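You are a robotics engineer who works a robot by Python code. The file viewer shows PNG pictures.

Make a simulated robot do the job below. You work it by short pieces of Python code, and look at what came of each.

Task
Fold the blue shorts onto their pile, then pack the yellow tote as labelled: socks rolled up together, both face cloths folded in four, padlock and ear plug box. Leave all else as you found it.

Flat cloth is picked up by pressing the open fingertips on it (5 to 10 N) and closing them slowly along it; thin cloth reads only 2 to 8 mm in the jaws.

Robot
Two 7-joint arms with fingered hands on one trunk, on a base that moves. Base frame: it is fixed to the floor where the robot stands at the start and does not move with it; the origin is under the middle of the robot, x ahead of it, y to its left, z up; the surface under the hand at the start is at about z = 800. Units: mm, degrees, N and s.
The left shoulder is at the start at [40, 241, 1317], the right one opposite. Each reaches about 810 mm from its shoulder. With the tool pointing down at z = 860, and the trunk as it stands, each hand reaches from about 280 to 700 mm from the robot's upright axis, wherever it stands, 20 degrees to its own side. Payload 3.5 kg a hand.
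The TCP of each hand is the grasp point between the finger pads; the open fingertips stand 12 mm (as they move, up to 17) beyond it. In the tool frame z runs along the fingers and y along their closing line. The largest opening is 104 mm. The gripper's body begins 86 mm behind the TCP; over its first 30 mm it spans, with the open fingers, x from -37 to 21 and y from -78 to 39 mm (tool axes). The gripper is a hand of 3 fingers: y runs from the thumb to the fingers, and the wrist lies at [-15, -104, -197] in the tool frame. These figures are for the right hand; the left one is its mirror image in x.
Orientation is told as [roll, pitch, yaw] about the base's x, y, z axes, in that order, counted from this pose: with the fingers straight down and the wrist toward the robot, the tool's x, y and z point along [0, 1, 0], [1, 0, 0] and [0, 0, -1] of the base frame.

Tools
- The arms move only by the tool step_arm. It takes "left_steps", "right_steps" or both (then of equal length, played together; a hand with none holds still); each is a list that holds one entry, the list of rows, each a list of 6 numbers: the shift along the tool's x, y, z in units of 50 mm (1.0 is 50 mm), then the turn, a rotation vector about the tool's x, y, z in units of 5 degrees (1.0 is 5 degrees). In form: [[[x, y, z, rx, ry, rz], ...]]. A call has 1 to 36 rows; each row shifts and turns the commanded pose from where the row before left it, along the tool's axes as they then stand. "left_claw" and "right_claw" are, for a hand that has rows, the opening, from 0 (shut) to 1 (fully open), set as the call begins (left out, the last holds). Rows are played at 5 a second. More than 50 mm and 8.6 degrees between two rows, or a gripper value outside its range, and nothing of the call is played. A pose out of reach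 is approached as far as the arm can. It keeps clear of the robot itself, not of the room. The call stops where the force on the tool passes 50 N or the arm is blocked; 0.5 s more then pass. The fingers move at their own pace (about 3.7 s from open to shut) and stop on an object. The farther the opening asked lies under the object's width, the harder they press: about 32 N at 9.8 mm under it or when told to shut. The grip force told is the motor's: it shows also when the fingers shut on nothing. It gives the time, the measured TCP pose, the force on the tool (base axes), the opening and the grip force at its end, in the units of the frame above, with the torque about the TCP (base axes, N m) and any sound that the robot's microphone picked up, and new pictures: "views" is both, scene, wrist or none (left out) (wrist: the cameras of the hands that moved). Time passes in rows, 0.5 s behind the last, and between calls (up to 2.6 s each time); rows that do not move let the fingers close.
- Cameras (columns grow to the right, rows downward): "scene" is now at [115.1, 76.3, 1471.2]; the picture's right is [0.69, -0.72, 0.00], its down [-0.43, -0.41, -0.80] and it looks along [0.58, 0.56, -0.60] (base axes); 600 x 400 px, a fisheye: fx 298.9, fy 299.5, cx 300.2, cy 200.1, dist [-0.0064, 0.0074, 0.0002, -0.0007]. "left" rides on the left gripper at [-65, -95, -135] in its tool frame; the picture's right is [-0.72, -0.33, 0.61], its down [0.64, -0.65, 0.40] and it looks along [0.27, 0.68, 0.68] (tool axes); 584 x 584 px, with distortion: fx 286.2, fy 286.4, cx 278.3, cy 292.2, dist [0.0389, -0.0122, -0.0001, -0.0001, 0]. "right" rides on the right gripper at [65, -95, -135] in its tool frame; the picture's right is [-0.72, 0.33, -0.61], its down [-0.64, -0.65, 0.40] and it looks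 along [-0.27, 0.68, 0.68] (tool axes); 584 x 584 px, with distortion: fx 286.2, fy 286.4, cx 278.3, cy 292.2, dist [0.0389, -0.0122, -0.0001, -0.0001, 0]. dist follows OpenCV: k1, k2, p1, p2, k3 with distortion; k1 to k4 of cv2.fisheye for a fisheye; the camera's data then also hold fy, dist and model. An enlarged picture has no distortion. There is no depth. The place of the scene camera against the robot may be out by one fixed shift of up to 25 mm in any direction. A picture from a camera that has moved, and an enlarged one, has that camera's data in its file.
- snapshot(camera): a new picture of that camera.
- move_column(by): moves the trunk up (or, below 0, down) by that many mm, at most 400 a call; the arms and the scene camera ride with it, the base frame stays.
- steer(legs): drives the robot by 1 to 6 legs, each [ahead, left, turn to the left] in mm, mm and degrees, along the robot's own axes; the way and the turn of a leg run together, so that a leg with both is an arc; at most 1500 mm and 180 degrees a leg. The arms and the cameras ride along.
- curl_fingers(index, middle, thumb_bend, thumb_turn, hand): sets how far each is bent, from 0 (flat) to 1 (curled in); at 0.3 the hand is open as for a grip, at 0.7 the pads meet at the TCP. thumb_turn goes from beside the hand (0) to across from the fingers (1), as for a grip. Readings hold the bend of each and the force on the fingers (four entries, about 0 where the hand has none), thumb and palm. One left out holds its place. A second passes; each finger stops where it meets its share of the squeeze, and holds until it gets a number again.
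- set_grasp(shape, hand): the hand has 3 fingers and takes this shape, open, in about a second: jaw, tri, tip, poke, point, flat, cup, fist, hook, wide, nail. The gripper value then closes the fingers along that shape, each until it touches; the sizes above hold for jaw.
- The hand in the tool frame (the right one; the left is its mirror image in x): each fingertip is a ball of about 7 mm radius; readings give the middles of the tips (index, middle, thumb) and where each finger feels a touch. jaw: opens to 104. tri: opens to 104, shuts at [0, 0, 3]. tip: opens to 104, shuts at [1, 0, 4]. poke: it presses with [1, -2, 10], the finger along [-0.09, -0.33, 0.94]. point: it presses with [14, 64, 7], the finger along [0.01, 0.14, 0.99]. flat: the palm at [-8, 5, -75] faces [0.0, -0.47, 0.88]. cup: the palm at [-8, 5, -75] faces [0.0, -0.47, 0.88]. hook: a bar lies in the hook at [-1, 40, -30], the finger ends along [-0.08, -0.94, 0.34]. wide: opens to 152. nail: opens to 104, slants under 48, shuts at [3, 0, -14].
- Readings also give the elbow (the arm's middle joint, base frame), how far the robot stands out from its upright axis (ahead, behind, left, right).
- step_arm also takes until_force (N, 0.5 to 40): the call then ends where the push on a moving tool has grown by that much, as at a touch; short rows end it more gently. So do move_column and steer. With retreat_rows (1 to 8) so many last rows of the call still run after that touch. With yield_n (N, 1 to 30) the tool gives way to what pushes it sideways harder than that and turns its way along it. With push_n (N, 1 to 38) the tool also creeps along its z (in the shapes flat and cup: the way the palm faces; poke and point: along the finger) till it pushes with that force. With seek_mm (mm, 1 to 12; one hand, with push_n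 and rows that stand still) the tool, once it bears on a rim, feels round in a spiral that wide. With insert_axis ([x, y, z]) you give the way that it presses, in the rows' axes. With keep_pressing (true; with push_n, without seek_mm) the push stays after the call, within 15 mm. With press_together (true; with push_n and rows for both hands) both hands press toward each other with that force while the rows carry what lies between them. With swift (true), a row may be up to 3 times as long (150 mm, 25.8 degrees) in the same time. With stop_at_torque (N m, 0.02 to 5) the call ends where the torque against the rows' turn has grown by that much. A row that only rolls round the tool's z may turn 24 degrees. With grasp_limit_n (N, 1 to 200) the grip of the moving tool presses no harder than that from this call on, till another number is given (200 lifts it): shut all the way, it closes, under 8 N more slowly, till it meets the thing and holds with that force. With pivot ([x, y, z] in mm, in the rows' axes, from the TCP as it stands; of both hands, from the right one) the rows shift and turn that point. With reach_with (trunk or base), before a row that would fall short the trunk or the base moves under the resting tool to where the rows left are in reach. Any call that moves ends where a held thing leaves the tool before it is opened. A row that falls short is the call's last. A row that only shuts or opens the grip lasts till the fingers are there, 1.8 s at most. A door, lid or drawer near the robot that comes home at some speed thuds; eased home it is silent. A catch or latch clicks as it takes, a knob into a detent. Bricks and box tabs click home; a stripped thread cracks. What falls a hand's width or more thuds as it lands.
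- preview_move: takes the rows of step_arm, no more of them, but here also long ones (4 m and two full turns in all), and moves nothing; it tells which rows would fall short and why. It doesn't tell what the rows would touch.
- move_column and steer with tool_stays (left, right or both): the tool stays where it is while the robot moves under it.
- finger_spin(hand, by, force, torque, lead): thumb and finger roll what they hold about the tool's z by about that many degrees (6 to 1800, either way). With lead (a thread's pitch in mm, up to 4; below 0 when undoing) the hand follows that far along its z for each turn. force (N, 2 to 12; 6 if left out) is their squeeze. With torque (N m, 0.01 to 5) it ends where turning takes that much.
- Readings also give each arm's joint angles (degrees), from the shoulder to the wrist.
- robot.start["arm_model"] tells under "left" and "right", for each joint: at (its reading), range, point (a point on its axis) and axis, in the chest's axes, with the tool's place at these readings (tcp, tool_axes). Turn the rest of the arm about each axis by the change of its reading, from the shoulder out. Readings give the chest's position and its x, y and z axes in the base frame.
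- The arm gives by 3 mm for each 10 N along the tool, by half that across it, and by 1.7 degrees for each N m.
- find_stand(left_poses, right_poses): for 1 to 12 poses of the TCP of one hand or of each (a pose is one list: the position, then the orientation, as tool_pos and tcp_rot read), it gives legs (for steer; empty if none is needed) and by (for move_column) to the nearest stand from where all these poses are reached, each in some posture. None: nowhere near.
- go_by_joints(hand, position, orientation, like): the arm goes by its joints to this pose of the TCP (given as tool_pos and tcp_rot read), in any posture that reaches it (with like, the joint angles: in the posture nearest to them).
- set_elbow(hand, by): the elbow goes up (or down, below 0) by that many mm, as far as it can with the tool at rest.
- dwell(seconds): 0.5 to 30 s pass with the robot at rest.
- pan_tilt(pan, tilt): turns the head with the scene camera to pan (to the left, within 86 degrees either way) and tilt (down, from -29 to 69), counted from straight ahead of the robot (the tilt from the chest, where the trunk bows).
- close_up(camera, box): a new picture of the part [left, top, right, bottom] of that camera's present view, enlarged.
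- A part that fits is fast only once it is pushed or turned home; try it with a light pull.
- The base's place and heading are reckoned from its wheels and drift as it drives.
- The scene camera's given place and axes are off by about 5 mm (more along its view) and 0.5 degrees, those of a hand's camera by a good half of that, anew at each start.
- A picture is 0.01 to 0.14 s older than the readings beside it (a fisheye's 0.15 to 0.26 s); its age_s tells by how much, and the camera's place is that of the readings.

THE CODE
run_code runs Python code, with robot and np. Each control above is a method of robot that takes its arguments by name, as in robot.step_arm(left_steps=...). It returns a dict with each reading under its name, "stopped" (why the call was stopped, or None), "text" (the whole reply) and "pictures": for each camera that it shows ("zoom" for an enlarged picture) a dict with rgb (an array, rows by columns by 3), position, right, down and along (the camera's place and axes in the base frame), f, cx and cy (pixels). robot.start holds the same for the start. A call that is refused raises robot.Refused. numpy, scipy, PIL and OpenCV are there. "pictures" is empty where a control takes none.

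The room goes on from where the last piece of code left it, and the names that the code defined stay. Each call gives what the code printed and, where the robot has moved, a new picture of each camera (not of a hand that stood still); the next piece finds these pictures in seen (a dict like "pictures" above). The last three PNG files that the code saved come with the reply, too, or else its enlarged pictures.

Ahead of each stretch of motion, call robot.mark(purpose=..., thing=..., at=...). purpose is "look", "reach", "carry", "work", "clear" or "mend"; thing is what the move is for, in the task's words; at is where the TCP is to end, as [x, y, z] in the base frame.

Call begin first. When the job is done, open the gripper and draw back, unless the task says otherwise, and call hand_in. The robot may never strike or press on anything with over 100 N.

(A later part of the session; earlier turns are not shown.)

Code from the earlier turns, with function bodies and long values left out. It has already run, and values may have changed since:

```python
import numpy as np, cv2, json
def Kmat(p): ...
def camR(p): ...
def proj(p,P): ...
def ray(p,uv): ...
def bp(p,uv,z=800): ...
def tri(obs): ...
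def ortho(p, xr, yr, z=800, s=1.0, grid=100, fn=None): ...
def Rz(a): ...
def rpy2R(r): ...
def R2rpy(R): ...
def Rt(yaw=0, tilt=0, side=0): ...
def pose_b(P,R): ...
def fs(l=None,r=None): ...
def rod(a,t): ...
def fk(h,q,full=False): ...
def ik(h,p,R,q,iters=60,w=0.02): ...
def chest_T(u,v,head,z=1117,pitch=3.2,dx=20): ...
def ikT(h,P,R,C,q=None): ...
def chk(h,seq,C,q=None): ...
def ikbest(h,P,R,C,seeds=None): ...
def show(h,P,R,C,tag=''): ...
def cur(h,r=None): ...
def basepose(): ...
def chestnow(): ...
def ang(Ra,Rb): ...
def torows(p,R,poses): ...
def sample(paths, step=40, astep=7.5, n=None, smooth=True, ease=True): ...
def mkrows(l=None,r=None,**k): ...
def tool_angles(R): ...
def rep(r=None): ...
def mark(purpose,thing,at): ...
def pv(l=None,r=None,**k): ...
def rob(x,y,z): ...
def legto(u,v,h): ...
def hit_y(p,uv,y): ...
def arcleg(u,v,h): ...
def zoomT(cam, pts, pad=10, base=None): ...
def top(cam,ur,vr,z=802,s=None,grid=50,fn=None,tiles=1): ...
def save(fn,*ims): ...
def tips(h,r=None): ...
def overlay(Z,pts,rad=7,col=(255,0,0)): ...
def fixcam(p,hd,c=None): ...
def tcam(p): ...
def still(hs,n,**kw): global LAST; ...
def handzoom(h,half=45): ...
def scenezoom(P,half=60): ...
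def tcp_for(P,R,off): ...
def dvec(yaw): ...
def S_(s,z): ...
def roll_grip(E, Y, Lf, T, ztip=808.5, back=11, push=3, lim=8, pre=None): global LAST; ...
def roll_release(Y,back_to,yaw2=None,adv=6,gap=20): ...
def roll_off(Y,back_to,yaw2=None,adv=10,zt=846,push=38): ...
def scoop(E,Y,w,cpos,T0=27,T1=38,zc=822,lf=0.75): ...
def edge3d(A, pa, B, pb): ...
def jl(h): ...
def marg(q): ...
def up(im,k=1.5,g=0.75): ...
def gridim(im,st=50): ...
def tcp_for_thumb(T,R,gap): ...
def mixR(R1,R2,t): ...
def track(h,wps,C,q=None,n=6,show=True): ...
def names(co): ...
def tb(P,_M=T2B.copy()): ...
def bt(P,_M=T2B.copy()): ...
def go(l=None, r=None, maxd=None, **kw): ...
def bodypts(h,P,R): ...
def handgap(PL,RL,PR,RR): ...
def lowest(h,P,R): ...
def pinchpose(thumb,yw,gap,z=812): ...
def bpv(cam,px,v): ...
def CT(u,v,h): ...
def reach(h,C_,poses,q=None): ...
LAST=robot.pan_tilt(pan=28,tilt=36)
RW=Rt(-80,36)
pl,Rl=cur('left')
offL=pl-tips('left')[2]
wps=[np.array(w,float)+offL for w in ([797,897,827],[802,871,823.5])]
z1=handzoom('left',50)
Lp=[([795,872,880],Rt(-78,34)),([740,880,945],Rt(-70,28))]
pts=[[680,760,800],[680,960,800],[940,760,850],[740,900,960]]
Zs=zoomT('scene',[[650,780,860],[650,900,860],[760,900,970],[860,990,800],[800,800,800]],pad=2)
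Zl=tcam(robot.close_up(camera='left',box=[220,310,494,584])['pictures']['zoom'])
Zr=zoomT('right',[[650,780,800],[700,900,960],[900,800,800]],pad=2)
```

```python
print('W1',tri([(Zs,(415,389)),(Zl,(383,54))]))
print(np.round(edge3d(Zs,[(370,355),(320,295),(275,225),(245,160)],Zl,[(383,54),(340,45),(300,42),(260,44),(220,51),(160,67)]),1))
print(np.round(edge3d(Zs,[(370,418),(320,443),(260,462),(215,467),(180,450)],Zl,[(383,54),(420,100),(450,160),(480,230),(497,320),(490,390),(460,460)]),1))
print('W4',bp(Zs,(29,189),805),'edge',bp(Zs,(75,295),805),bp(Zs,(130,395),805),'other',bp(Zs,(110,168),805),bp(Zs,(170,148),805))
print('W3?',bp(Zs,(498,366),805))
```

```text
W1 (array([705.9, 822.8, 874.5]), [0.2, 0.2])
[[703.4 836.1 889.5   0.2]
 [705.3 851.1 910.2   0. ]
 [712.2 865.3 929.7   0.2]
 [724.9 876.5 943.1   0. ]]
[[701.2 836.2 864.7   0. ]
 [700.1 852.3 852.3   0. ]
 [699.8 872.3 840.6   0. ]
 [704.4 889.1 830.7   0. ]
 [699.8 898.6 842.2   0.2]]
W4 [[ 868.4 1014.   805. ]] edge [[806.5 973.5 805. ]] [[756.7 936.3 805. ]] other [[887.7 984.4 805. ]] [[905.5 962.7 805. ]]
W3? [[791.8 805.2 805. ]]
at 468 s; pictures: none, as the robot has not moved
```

```python
C=chestnow(); pl,Rl=cur('left'); pr,Rr=cur('right')
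rel=np.array([705.9,822.8,874.5])-pl
for Pn,yl in [([585,690,950],-115),([600,660,950],-120),([560,640,950],-120)]:
    Rn=Rt(yl,25); W=np.array(Pn)+Rz(np.radians(yl+70.3))@rel
    az=90+yl+70.3
    G=W+22*dvec(az)
    print(Pn,yl,'W1',np.round(W),'az',az)
    track('left',[(Pn,Rn)],C)
    for R_ in [Rt(95,12,-22),Rt(105,5,-20)]:
        print('  gap',round(handgap(Pn,Rn,G,R_)))
        track('right',[(G-R_[:,2]*80,R_),(G,R_),([560,520,1000],Rt(50,15))],C,n=10)
```

```text
[585, 690, 950] -115 W1 [521. 673. 880.] az 45.3
left [585 690 950] err 0 0 [ 77.  45. -59. 102. 120. -62. -51.] elb [ 555. 1089. 1017.] wr [ 674.  845. 1085.]
  gap 19
right [508. 671. 953.] err 0 0 [ 116.   36. -102.  121.  113.  -29.  -47.] elb [ 312.  291. 1156.] wr [ 460.  525. 1116.]
right [536. 689. 880.] err 0 0 [100.  31. -98. 113. 100. -30. -47.] elb [ 340.  310. 1085.] wr [ 489.  543. 1043.]
right [ 560  520 1000] err 0 0 [108.  53. -85. 111. 109. -47. -16.] elb [ 241.  244. 1124.] wr [ 474.  394. 1163.]
  gap 11
right [511. 675. 955.] err 0 0 [113.  30. -95. 113. 119. -44. -58.] elb [ 337.  312. 1149.] wr [ 491.  545. 1136.]
right [536. 689. 880.] err 0 0 [ 98.  26. -92. 106. 107. -45. -59.] elb [ 357.  329. 1078.] wr [ 516.  558. 1061.]
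right [ 560  520 1000] err 0 0 [105.  53. -81. 111. 107. -48. -15.] elb [ 242.  244. 1116.] wr [ 474.  394. 1163.]
[600, 660, 950] -120 W1 [534. 649. 880.] az 40.3
left [600 660 950] err 0 0 [ 80.  36. -59.  91. 121. -68. -56.] elb [ 570. 1044. 1016.] wr [ 702.  807. 1085.]
  gap 17
right [523. 645. 953.] err 0 0 [112.  39. -99. 117. 118. -34. -55.] elb [ 302.  280. 1140.] wr [ 475.  499. 1116.]
right [551. 663. 880.] err 0 0 [ 97.  33. -94. 109. 106. -35. -56.] elb [ 329.  301. 1072.] wr [ 504.  517. 1043.]
right [ 560  520 1000] err 0 0 [107.  53. -84. 111. 108. -47. -15.] elb [ 241.  244. 1121.] wr [ 474.  394. 1163.]
  gap 9
right [527. 650. 955.] err 0 0 [111.  33. -94. 109. 122. -48. -64.] elb [ 329.  302. 1140.] wr [ 506.  519. 1136.]
right [551. 663. 880.] err 0 0 [ 96.  28. -90. 103. 110. -49. -66.] elb [ 349.  321. 1071.] wr [ 531.  533. 1061.]
right [ 560  520 1000] err 0 0 [105.  53. -81. 111. 107. -49. -15.] elb [ 243.  244. 1114.] wr [ 474.  394. 1163.]
[560, 640, 950] -120 W1 [494. 629. 880.] az 40.3
left [560 640 950] err 0 0 [ 80.  36. -62.  99. 118. -61. -50.] elb [ 570. 1042. 1015.] wr [ 662.  787. 1085.]
  gap 17
right [483. 625. 953.] err 0 0 [ 114.   47. -100.  126.  116.  -34.  -54.] elb [ 266.  258. 1142.] wr [ 435.  479. 1116.]
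right [511. 643. 880.] err 0 0 [ 98.  41. -96. 119. 103. -33. -54.] elb [ 297.  275. 1078.] wr [ 464.  497. 1043.]
right [ 560  520 1000] err 0 0 [108.  53. -84. 111. 108. -47. -15.] elb [ 241.  244. 1123.] wr [ 474.  394. 1163.]
  gap 9
right [487. 630. 955.] err 0 0 [113.  41. -95. 119. 122. -47. -63.] elb [ 297.  277. 1145.] wr [ 466.  499. 1136.]
right [511. 643. 880.] err 0 0 [ 98.  36. -92. 113. 109. -46. -63.] elb [ 320.  292. 1079.] wr [ 491.  513. 1061.]
right [ 560  520 1000] err 0 0 [106.  53. -82. 111. 107. -48. -15.] elb [ 242.  244. 1117.] wr [ 474.  394. 1163.]
at 468 s; pictures: none, as the robot has not moved
```

```python
Lp=[([670,790,950],Rt(-92,28)),([600,672,952],Rt(-118,27))]
RG=Rt(93,13,-22)
Rp=[([485,470,960],Rt(45,12,-10)),([490,575,975],RG)]
print([round(handgap(*a,*b)) for a,b in zip(Lp,Rp)])
o=pv(l=Lp,r=Rp,step=22,astep=7)
if 'short' not in o['text']:
    mark('reach','free corner of the white face cloth',Rp[-1][0])
    go(l=Lp,r=Rp,rc=0.5,step=22,astep=7,hold=1)
    pts=[[500,620,860],[520,720,800],[610,680,970],[740,830,800],[680,600,800]]
    Zs=zoomT('scene',pts,pad=2); Zr=zoomT('right',pts,pad=2)
    save('a.png',up(gridim(Zs['rgb']),1.4,1.1),up(gridim(Zr['rgb']),1.4,1.0))
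```

```text
[340, 118]
16 rows: every row is in reach
left fingertips at the last pose, as now bent (base frame): [[287.0, 844.0, 951.0], [305.0, 847.0, 948.0], [293.0, 856.0, 945.0]]
right fingertips at the last pose, as now bent (base frame): [[217.0, 734.0, 973.0], [232.0, 739.0, 979.0], [237.0, 705.0, 968.0]]
t 472.3 stopped: None | base [111.8 782.6 -19.5]
left [599.2 671.8 952.2] rpy [  -0.2  -27.  -117.8] F [-0.3  0.1 -0.3] gap 0.0 grip 22.0 ff [0.0, 0.0, 0.1, 0.0, 0.1, 0.1] 
    q [ 80.  41. -62.  94. 125. -64. -58.] elb [ 565. 1065. 1023.]
right [489.1 575.2 975.5] rpy [-21.9 -13.   92.8] F [ 0.4 -1.3  1.4] gap 50.2 grip 0.0 ff [0.0, 0.0, 0.0, 0.0, 0.0, 0.1] 
    q [ 118.   55. -101.  123.  129.  -39.  -66.] elb [ 228.  243. 1150.]
["left joints allow a turn about the tool's z of: [130.0, -200.0]", "right joints allow a turn about the tool's z of: [20.0, -170.0]", 'stops so far: 1']
at 473 s; pictures: scene, right, left, a.png
```

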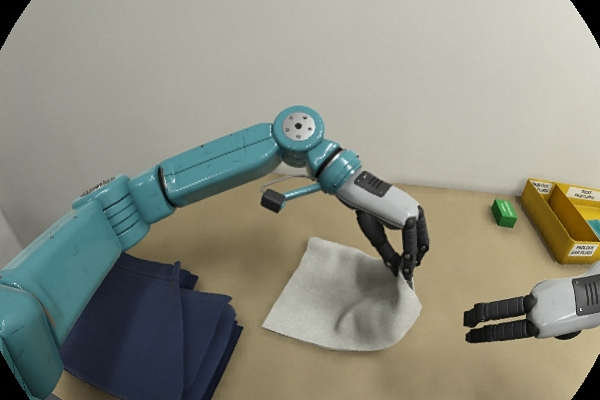

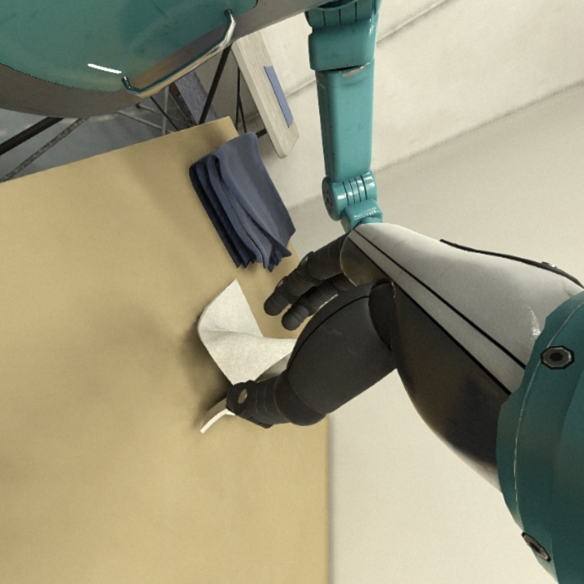

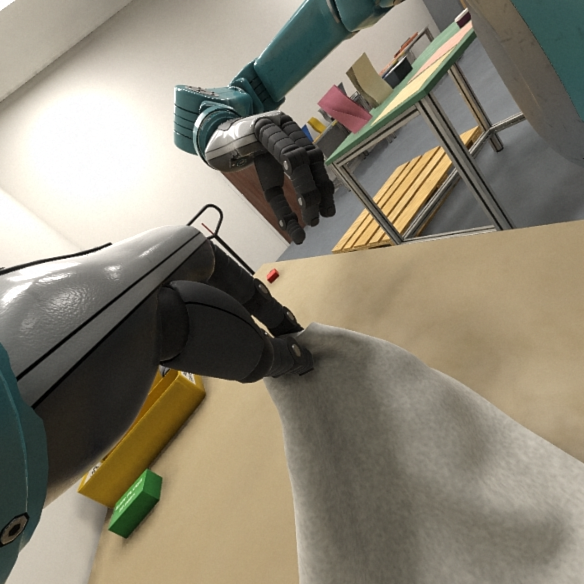

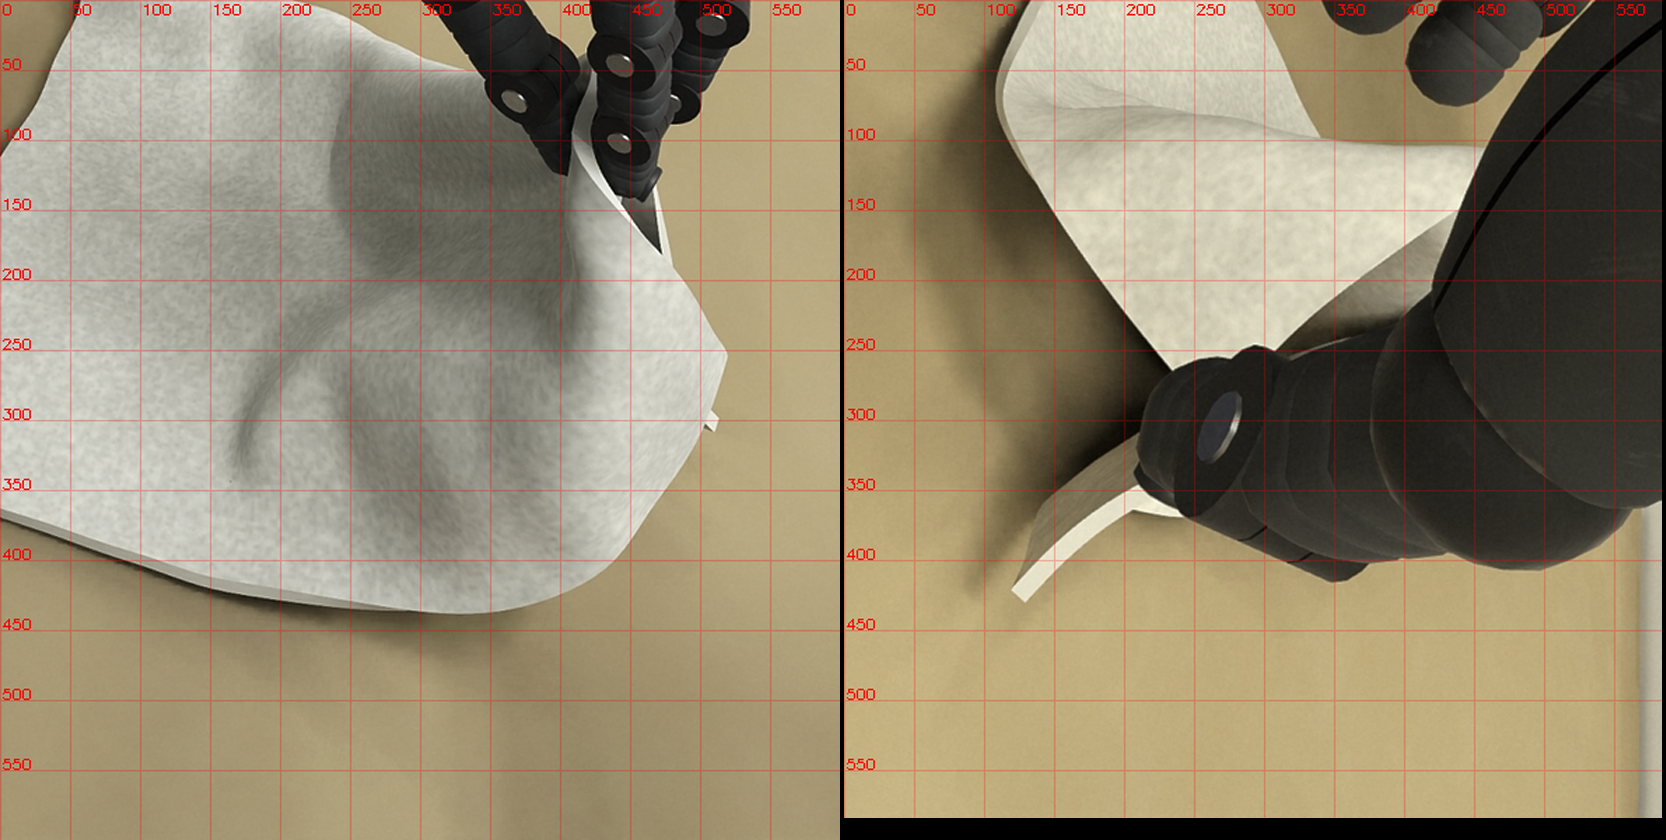

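```python
S=tcam(robot.snapshot(camera='scene')['pictures']['scene']); Rc_=tcam(robot.snapshot(camera='right')['pictures']['right']); Lc=tcam(robot.snapshot(camera='left')['pictures']['left'])
print('W4',bp(S,(262.5,326),805),bp(Rc_,(236,279),805),'W3',bp(S,(310,237.5),805))
print('W2',tri([(Zs,(512,303)),(Zr,(126,424))]))
print(np.round(edge3d(Zs,[(200,422),(290,434),(350,437),(400,422),(440,398),(470,352),(500,305)],Zr,[(135,0),(115,35),(110,70),(120,105),(150,150),(190,208),(232,263),(265,300)]),1))
for z in (870,885,900): print(z,bp(Zs,(519,253),z),proj(Zr,bp(Zs,(519,253),z)))
save('a.png',top('scene',(480,860),(560,900),z=805,s=2.4))
```

```text
W4 [[573.9 866.1 805. ]] [[573.2 876.4 805. ]] W3 [[801.4 816.9 805. ]]
W2 (array([606.2, 608.3, 828.7]), [0.5, 0.5])
[[550.  731.3 805.6   0.2]
 [541.  699.5 825.8   0. ]
 [535.9 680.5 840.6   0.2]
 [538.3 665.  852.2   0.2]
 [543.3 652.9 862.6   0.2]
 [556.8 642.6 871.    0.4]
 [570.8 632.1 880.5   0. ]]
870 [[600.6 617.1 870. ]] [[236.2 369.7]]
885 [[590.  622.9 885. ]] [[266.6 324.2]]
900 [[579.5 628.7 900. ]] [[298.3 276.8]]
at 473 s; pictures: a.png
```

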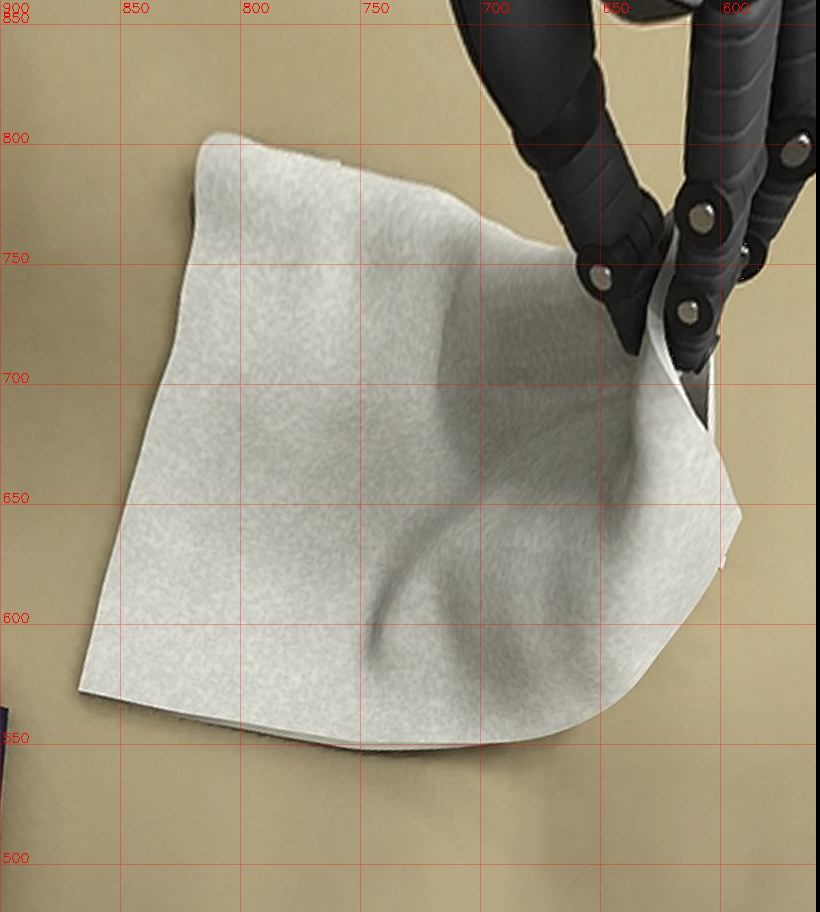

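```python
G=np.array([577,638,892.]); RG=Rt(42,0,55)
pl,Rl=cur('left'); pre=G-RG[:,2]*62
print(np.round(pre),handgap(pl,Rl,G,RG),handgap(pl,Rl,pre,RG))
pr,Rr=cur('right')
Rp=[([560,560,960],mixR(Rr,RG,0.6)),(pre,RG)]
track('right',Rp+[(G,RG),([530,590,830],Rt(50,0,25))],chestnow(),n=8)
o=pv(r=Rp,step=22,astep=7.5)
```

```text
[611. 600. 928.] 27.69769041913564 46.59642575909503
right [560 560 960] err 0 0 [ 99.  37. -84.  84. 137. -66. -37.] elb [ 314.  287. 1089.] wr [ 575.  387. 1101.]
right [611. 600. 928.] err 0 0 [ 87.  19. -73.  55. 133. -77. -15.] elb [ 371.  361. 1032.] wr [ 647.  404. 1028.]
right [577. 638. 892.] err 0 0 [ 77.  21. -67.  71. 123. -70.  -8.] elb [348. 353. 988.] wr [613. 442. 993.]
right [530 590 830] err 0 0 [ 76.  35. -72.  96. 100. -62. -11.] elb [299. 300. 994.] wr [ 537.  448. 1002.]
14 rows: every row is in reach
right fingertips at the last pose, as now bent (base frame): [[339.0, 823.0, 930.0], [348.0, 819.0, 916.0], [315.0, 760.0, 926.0]]
at 473 s; pictures: scene
```

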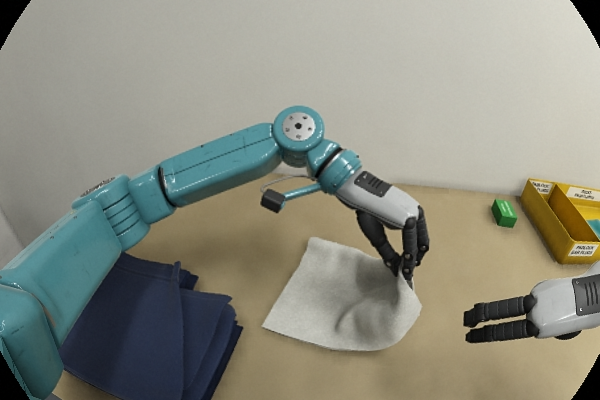

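```python
mark('reach','free corner of the white face cloth',G)
go(r=Rp,rc=0.3,step=22,astep=7.5)
pts=[[540,600,860],[630,600,830],[560,690,900],[620,660,960]]
Zs=zoomT('scene',pts,pad=4); Zr=zoomT('right',pts,pad=4)
save('a.png',up(gridim(Zs['rgb']),1.4,1.1),up(gridim(Zr['rgb']),1.4,1.0))
```

```text
t 475.8 stopped: None | base [111.8 782.6 -19.5]
left [599.1 671.9 952.4] rpy [  -0.2  -27.  -117.7] F [-0.8 -0.2 -0.2] gap 0.0 grip 22.1 ff [0.1, 0.0, 0.1, 0.0, 0.0, 0.1] 
    q [ 80.  41. -62.  94. 125. -64. -57.] elb [ 565. 1065. 1022.]
right [611.5 600.2 927.2] rpy [55.   0.  42.1] F [2.5 1.5 1.2] gap 32.1 grip 0.0 ff [0.0, 0.0, 0.1, 0.0, 0.1, 0.0] 
    q [ 92.  19. -83.  55. 142. -74. -18.] elb [ 373.  358. 1049.]
["right joints allow a turn about the tool's z of: [110.0, -20.0]", 'stops so far: 1']
at 476 s; pictures: scene, right, a.png
```

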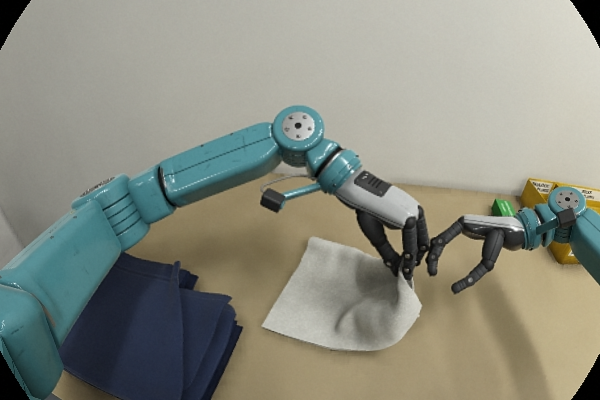

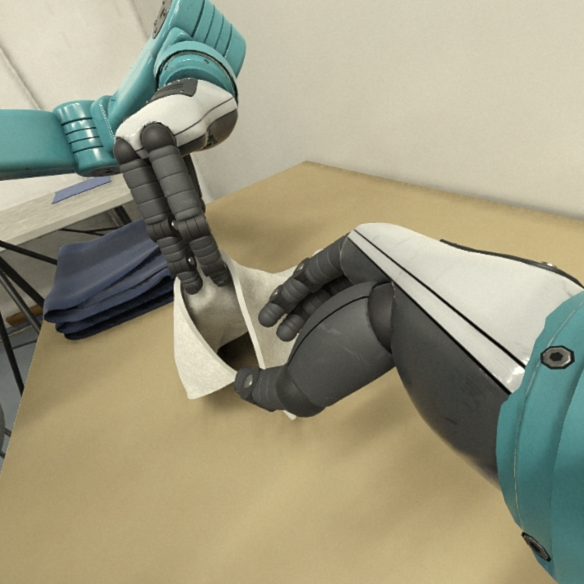

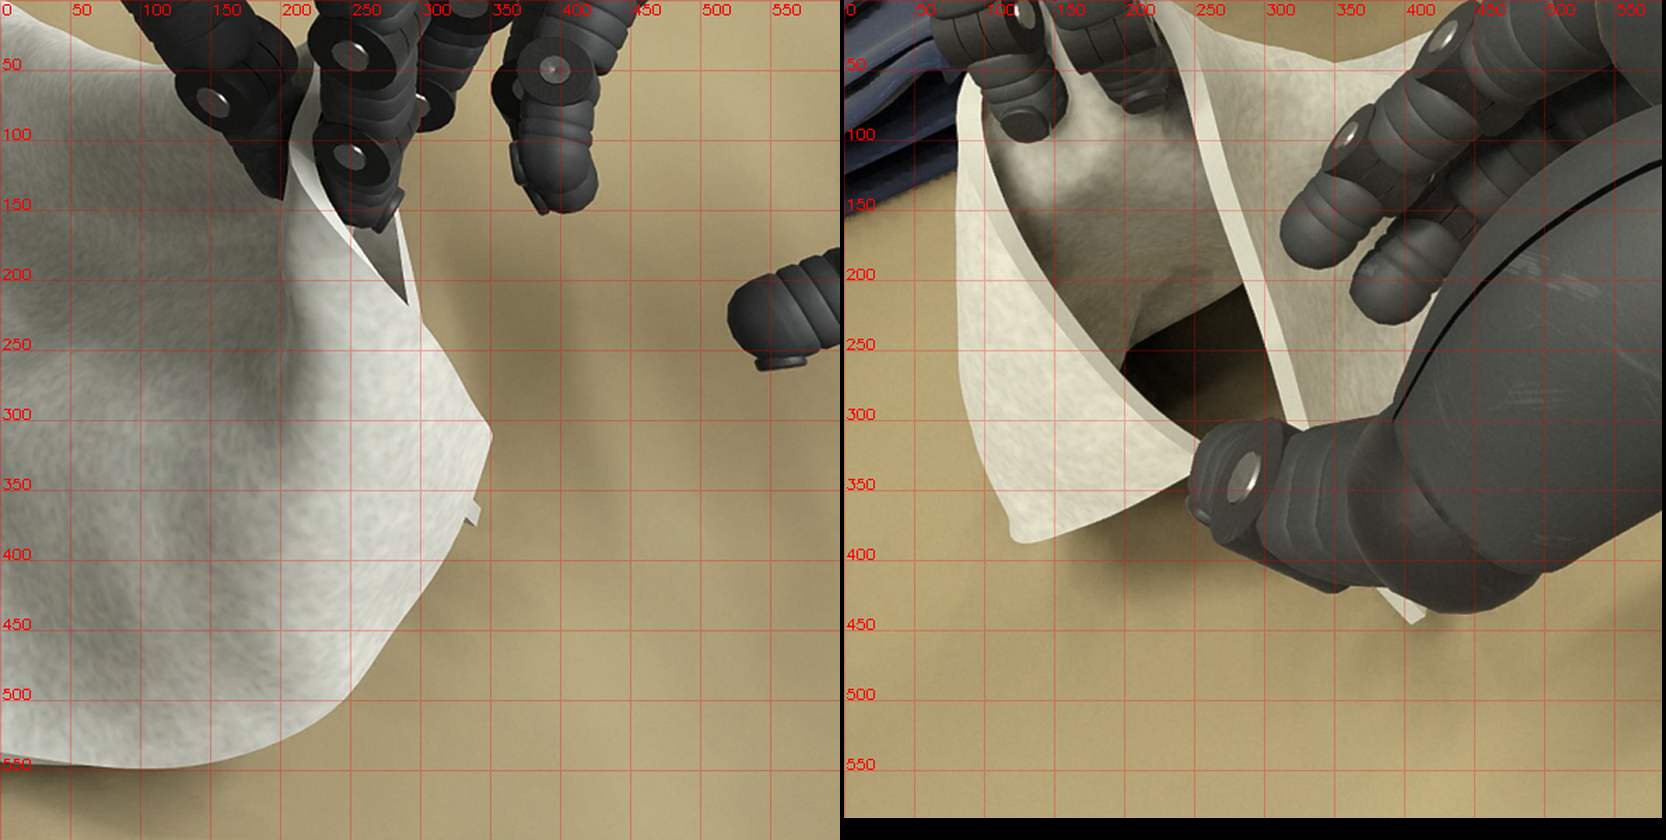

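```python
print('tip',tri([(Zs,(351,310)),(Zr,(272,326))]))
print('upper',np.round(edge3d(Zs,[(330,270),(300,228),(260,180),(225,137)],Zr,[(280,332),(250,320),(210,292),(165,242),(120,180),(92,130),(88,90)]),1))
print('lower',np.round(edge3d(Zs,[(340,350),(320,395),(285,442),(250,495)],Zr,[(275,322),(245,340),(200,364),(160,381),(128,388),(118,380),(100,340)]),1))
print('W2 edge',np.round(edge3d(Zs,[(285,160),(296,210),(338,367)],Zr,[(235,30),(258,110),(290,200),(323,305),(380,410),(408,438)]),1))
print(tips('right'))
```

```text
tip (array([588.8, 624.7, 889. ]), [1.9, 1.9])
upper [[577.8 638.4 917.8   0. ]
 [574.5 651.3 937.9   0. ]
 [576.4 663.9 952.3   0. ]
 [580.9 671.1 955.7   8.4]]
lower [[574.9 628.9 887.1   0. ]
 [564.  634.8 881.6   0. ]
 [547.1 647.5 885.2   0. ]
 [543.8 653.3 864.9   2.8]]
W2 edge [[611.2 644.9 919.7   0. ]
 [608.7 638.1 901.6   0. ]
 [608.7 609.9 829.9   3.6]]
[[623.  619.5 929.6]
 [629.8 613.9 917. ]
 [592.  586.2 925.9]]
at 476 s; pictures: none, as the robot has not moved
```

```python
RG=Rt(54,0,50); G=np.array([571,636,898.])
pl,Rl=cur('left'); print(handgap(pl,Rl,G,RG))
Rp=[([590,613,921],mixR(cur('right')[1],RG,0.7)),(G,RG)]
mark('reach','free corner of the white face cloth',G)
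go(r=Rp,rc=0.25,step=11,astep=4)
Zs=zoomT('scene',pts,pad=4)
save('a.png',up(Zs['rgb'],1.3,1.1),up(handzoom('right',50),1.3,1.0))
```

```text
20.751795400778676
t 477.7 stopped: None | base [111.8 782.6 -19.5]
left [599.1 672.  952.3] rpy [  -0.2  -27.  -117.7] F [-1.1 -0.1 -0.2] gap 0.0 grip 22.6 ff [0.0, 0.0, 0.0, 0.0, 0.0, 0.0] 
    q [ 80.  41. -62.  94. 125. -64. -57.] elb [ 565. 1066. 1022.]
right [571.  636.3 898. ] rpy [49.8 -0.2 54.3] F [2.2 1.9 0.3] gap 25.6 grip 0.1 ff [0.0, 0.1, 0.1, 0.0, 0.1, 0.0] 
    q [ 90.  18. -84.  62. 137. -75. -23.] elb [ 377.  367. 1038.]
["right joints allow a turn about the tool's z of: [140.0, -30.0]", 'stops so far: 1']
at 478 s; pictures: scene, right, a.png
```

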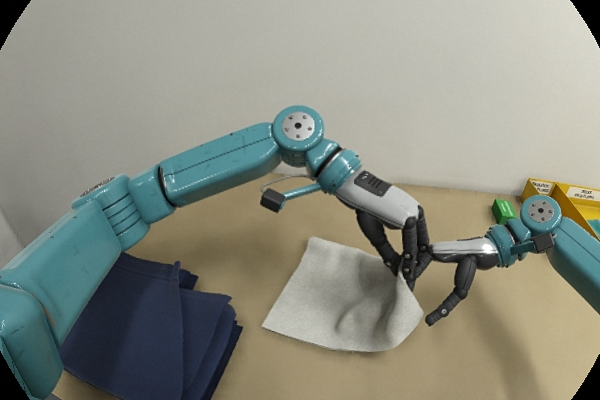

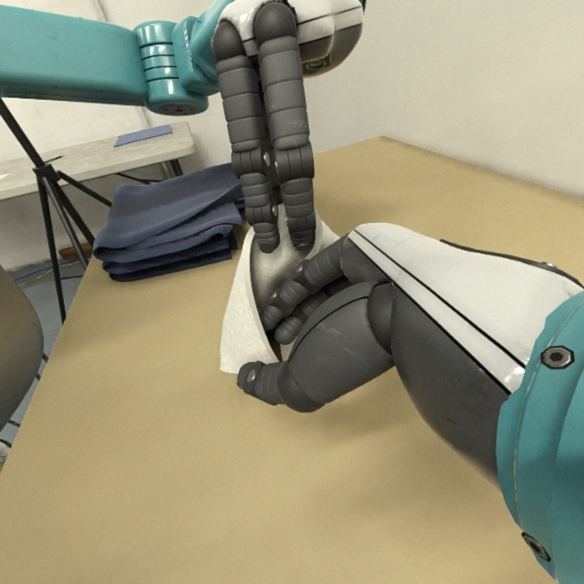

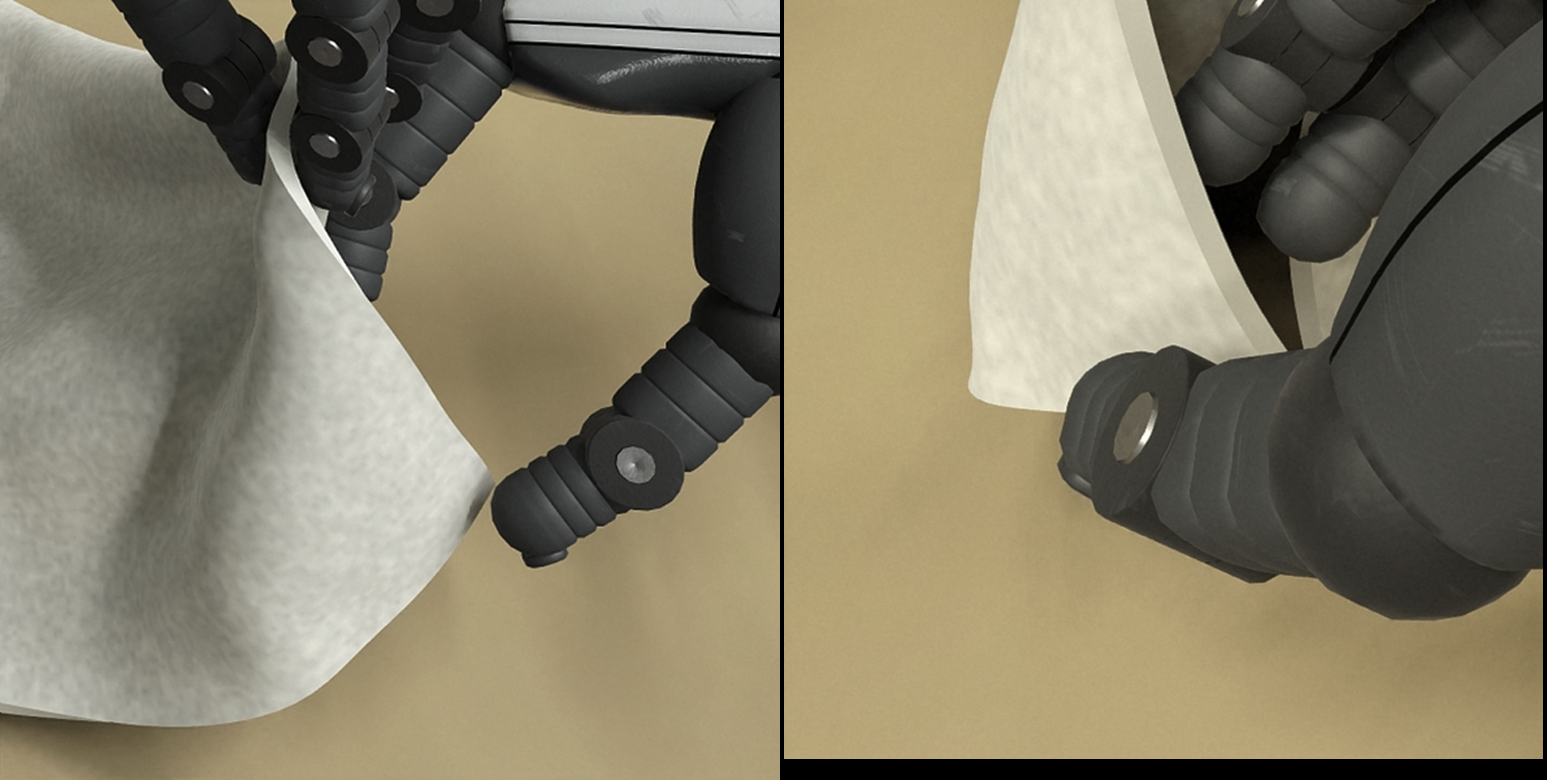

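```python
still(['right'],7,right_claw=0.0,grasp_limit_n=18); rep(); print(LAST['right_fingertips'])
Lp=[([620,640,915],Rt(-114,18)),([640,600,862],Rt(-108,4))]
Rp=[([545,615,868],Rt(30,-10,50)),([536,602,829],Rt(8,-24,50))]
print([round(handgap(*a,*b)) for a,b in zip(Lp,Rp)],[round(np.linalg.norm(np.array(a[0])-b[0])) for a,b in zip(Lp,Rp)])
o=pv(l=Lp,r=Rp,step=16,astep=6)
if 'short' not in o['text']:
    mark('work','white face cloth: lay the corner flat',Rp[-1][0])
    go(l=Lp,r=Rp,step=16,astep=6)
    save('a.png',top('scene',(470,830),(520,900),z=805,s=2.4),up(handzoom('right',70),1.3,1.0))
```

```text
t 481.5 stopped: None | base [111.8 782.6 -19.5]
left [599.2 672.  952.2] rpy [  -0.2  -27.  -117.7] F [-1.3 -0.4 -0.1] gap 0.0 grip 22.2 ff [0.1, 0.1, 0.1, 0.0, 0.0, 0.0] 
    q [ 80.  41. -62.  94. 125. -64. -57.] elb [ 565. 1065. 1022.]
right [571.3 636.  898. ] rpy [49.9 -0.2 54.2] F [2.2 2.  0.4] gap 0.0 grip 18.4 ff [0.0, 0.0, 0.1, 0.0, 0.0, 0.0] 
    q [ 90.  18. -84.  62. 137. -75. -23.] elb [ 377.  367. 1038.]
['left_mean force: [-0.9, -0.7, -0.22]', 'right_mean force: [1.35, 2.73, 0.34]', "right joints allow a turn about the tool's z of: [140.0, -30.0]", 'stops so far: 1']
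[[6.3, 2.8, 4.6], [-11.0, -2.3, 2.7], [-0.9, -8.0, 4.2]]
[35, 46] [92, 109]
11 rows: every row is in reach
left fingertips at the last pose, as now bent (base frame): [[354.0, 793.0, 858.0], [371.0, 802.0, 858.0], [356.0, 807.0, 857.0]]
right fingertips at the last pose, as now bent (base frame): [[259.0, 769.0, 830.0], [258.0, 755.0, 821.0], [252.0, 761.0, 830.0]]
t 484.2 stopped: None | base [111.8 782.6 -19.5]
left [634.5 599.9 860.1] rpy [  -0.7   -3.9 -108.5] F [-14.2   1.4  -2.7] gap 0.0 grip 21.8 ff [0.0, 0.0, 0.1, 0.0, 0.0, 0.0] 
    q [ 90.  22. -79.  78. 103. -60. -41.] elb [ 584.  965. 1043.]
right [541.7 599.  832.5] rpy [50.2 23.6  6.8] F [16.3 -1.1  5.3] gap 0.0 grip 18.6 ff [0.1, 0.0, 0.0, 0.0, 0.0, 0.1] 
    q [  98.   40. -108.  100.  116.  -33.   41.] elb [ 300.  277. 1075.]
["left joints allow a turn about the tool's z of: [50.0, -190.0]", "right joints allow a turn about the tool's z of: [110.0, -110.0]", 'stops so far: 1']
at 484 s; pictures: scene, right, left, a.png
```

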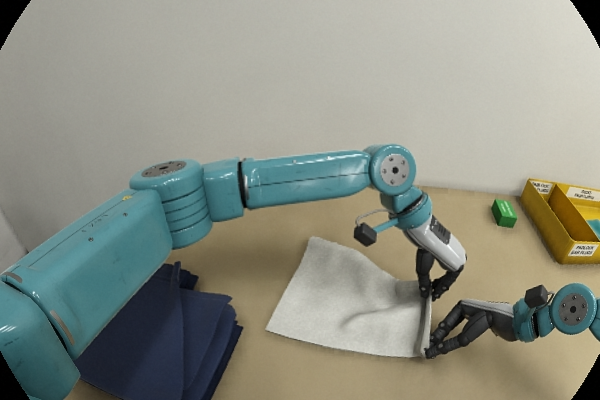

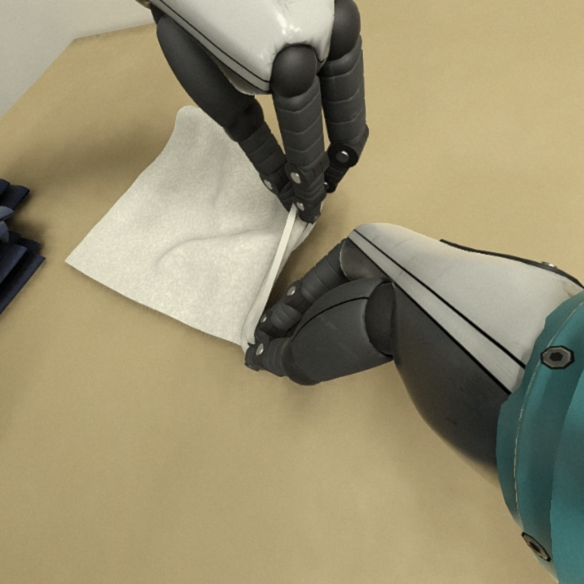

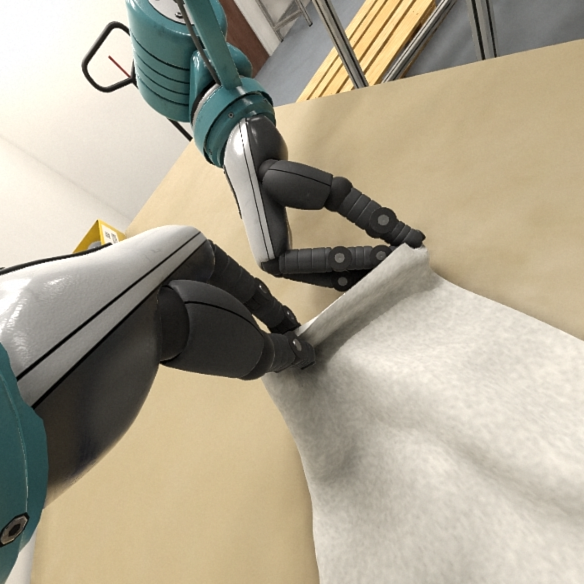

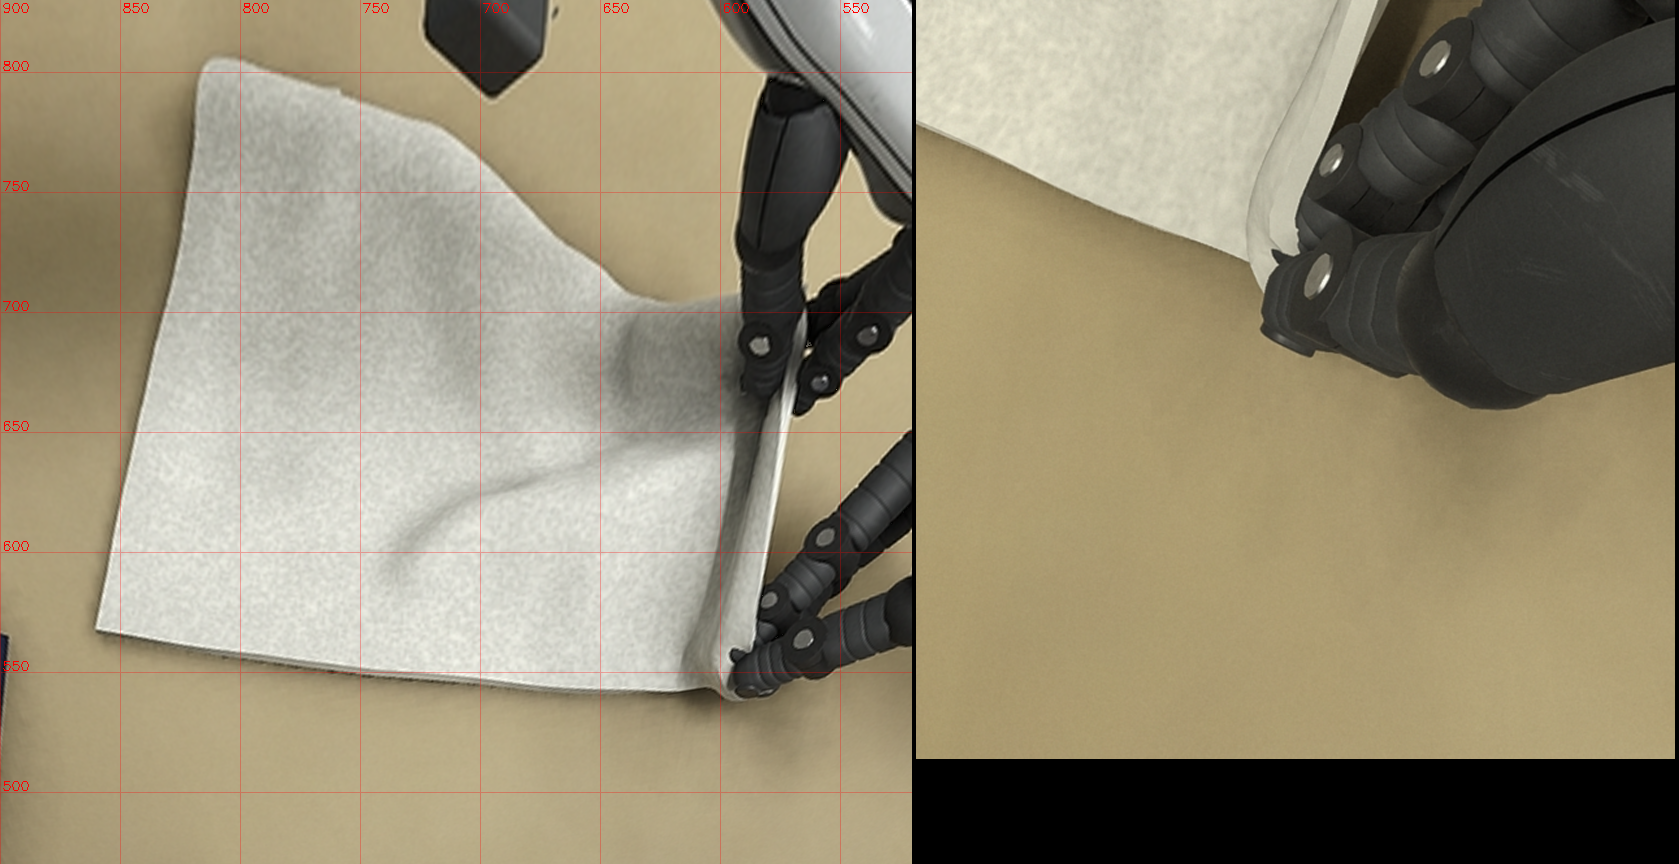

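```python
mark('clear','white face cloth',[600,800,900])
go(l=[([622,597,846],Rt(-105,-4))],r=[([538,600,827],Rt(8,-24,50))],step=10,quiet=True)
go(l=[([622,594,848],Rt(-105,-8))],r=[([542,590,832],Rt(8,-24,50))],lc=0.32,rc=0.32,n=5,ease=False)
Lp=[([624,592,895],Rt(-100,-2)),([600,780,905],Rt(-65,0))]
Rp=[([552,562,856],Rt(12,-18,44)),([545,560,895],Rt(35,0,5))]
print([round(handgap(*a,*b)) for a,b in zip(Lp,Rp)])
go(l=Lp,r=Rp,step=26,astep=7)
save('a.png',top('scene',(470,830),(520,900),z=805,s=2.4),top('right',(480,700),(520,720),z=805,s=3.8,grid=25))
```

```text
t 486.9 stopped: None | base [111.8 782.6 -19.5]
left [625.5 593.5 849.7] rpy [   0.1    7.9 -104.6] F [2.6 0.7 2.4] gap 34.2 grip 0.0 ff [0.1, 0.1, 0.1, 0.0, 0.0, 0.1] 
    q [ 94.  17. -86.  78.  95. -64. -27.] elb [ 584.  933. 1063.]
right [537.7 592.  829.3] rpy [50.3 24.5  9. ] F [-0.9  0.  -1.1] gap 34.6 grip 0.1 ff [0.0, 0.0, 0.1, 0.1, 0.0, 0.0] 
    q [  96.   40. -106.   98.  118.  -37.   36.] elb [ 297.  276. 1069.]
['left_touch: [[-13.2, 43.8, -31.3], -, -]', 'right_touch: [[17.6, 32.3, -80.9], -, -]', "left joints allow a turn about the tool's z of: [50.0, -110.0]", "right joints allow a turn about the tool's z of: [130.0, -110.0]", 'stops so far: 1']
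[36, 171]
t 489.6 stopped: None | base [111.8 782.6 -19.5]
left [600.2 780.1 904.9] rpy [  0.3   0.  -65.7] F [-0.3 -0.7  0.2] gap 34.6 grip 0.0 ff [0.0, 0.1, 0.0, 0.0, 0.0, 0.0] 
    q [ 98.  62. -85. 130.  73. -58.  26.] elb [ 529. 1157. 1093.]
right [546.2 559.7 896.7] rpy [ 4.8 -0.1 34.9] F [ 1.   0.8 -0.4] gap 34.0 grip 0.0 ff [0.1, 0.1, 0.0, 0.1, 0.0, 0.0] 
    q [ 115.   41. -108.  116.   84.  -41.   25.] elb [ 291.  275. 1150.]
["left joints allow a turn about the tool's z of: [200.0, -130.0]", "right joints allow a turn about the tool's z of: [180.0, -180.0]", 'stops so far: 1']
at 490 s; pictures: scene, right, left, a.png
```

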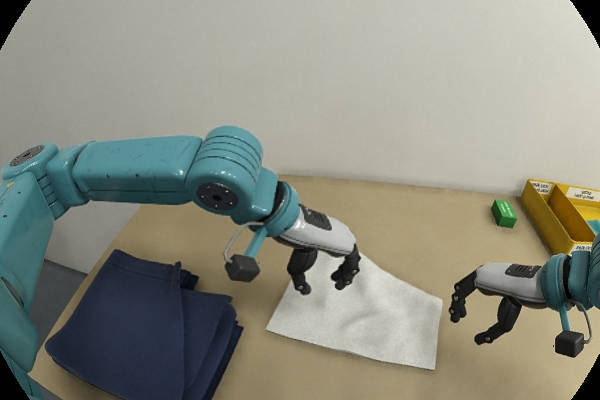

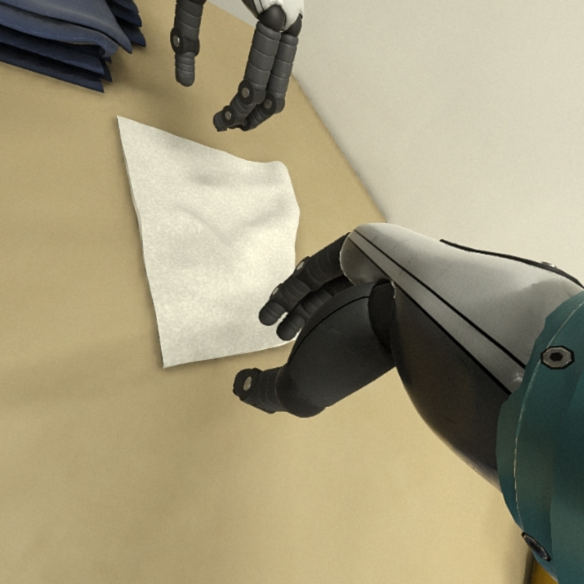

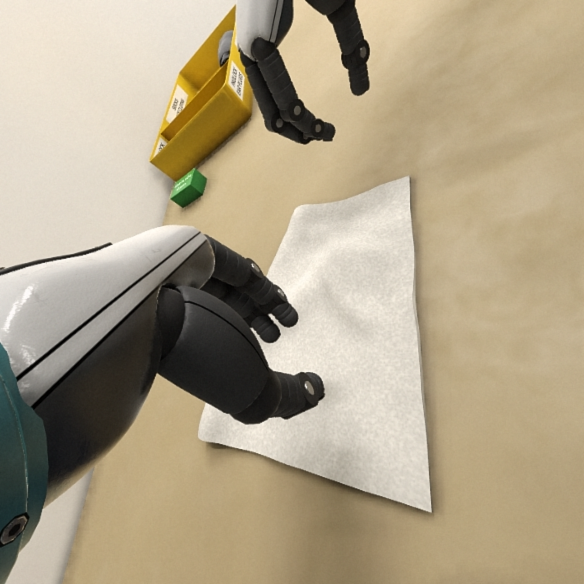

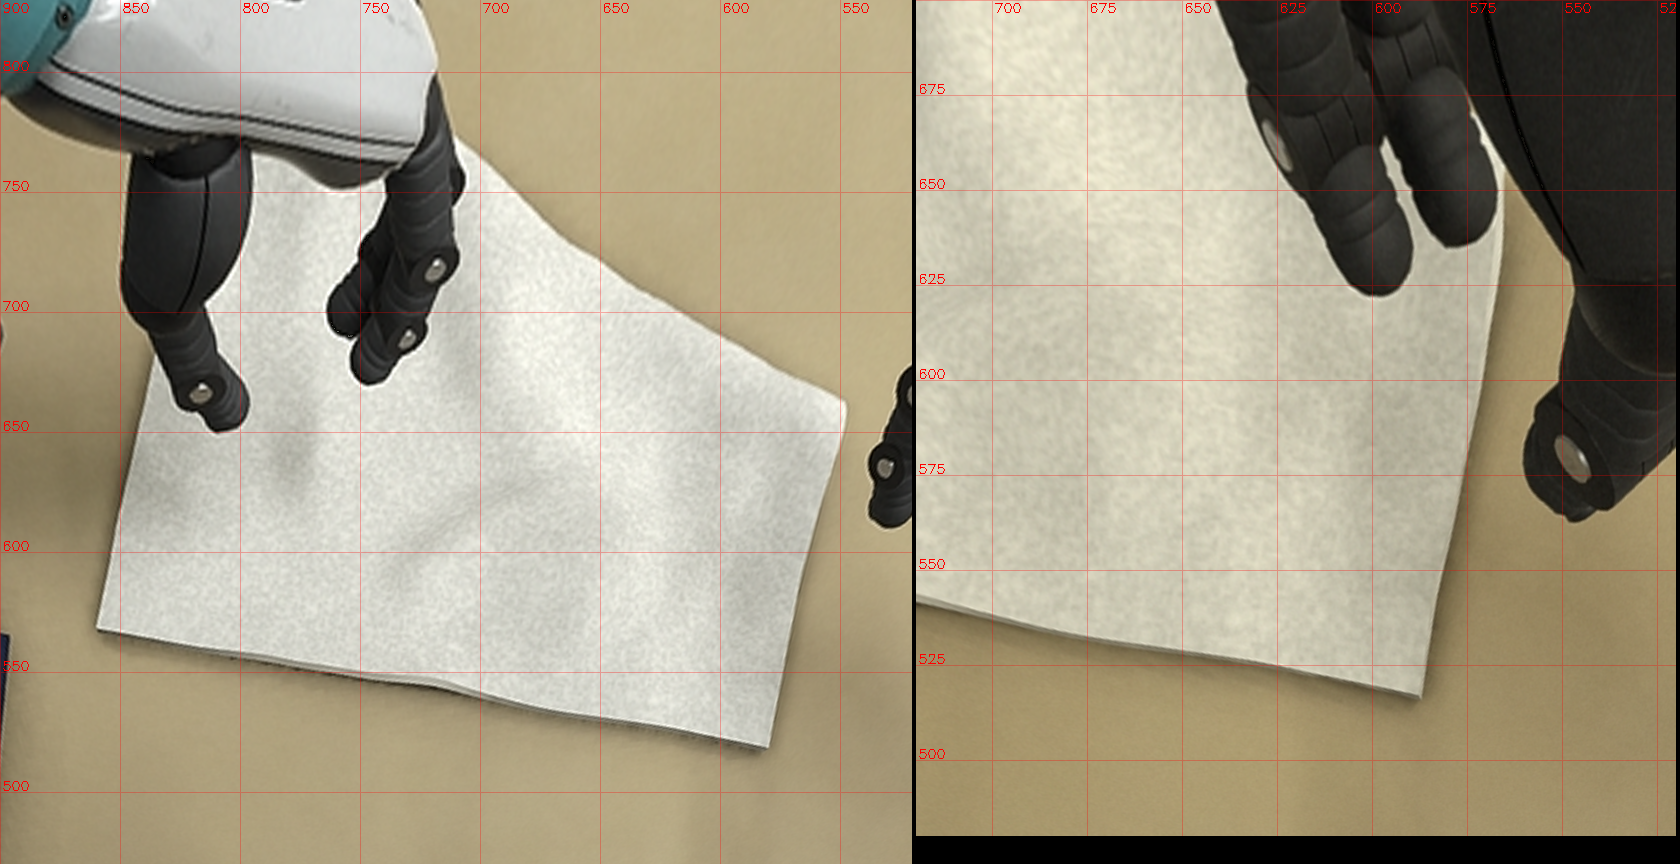

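```python
Zl=zoomT('left',[[545,830,805],[545,890,805],[620,830,805],[620,890,805]],pad=0)
Zr=zoomT('right',[[500,565,805],[500,640,805],[570,565,805],[570,640,805]],pad=0)
save('a.png',ortho(Zl,(535,635),(800,900),z=805,s=7,grid=10),ortho(Zr,(495,595),(560,660),z=805,s=7,grid=10))
```

```text
at 490 s; pictures: a.png
```

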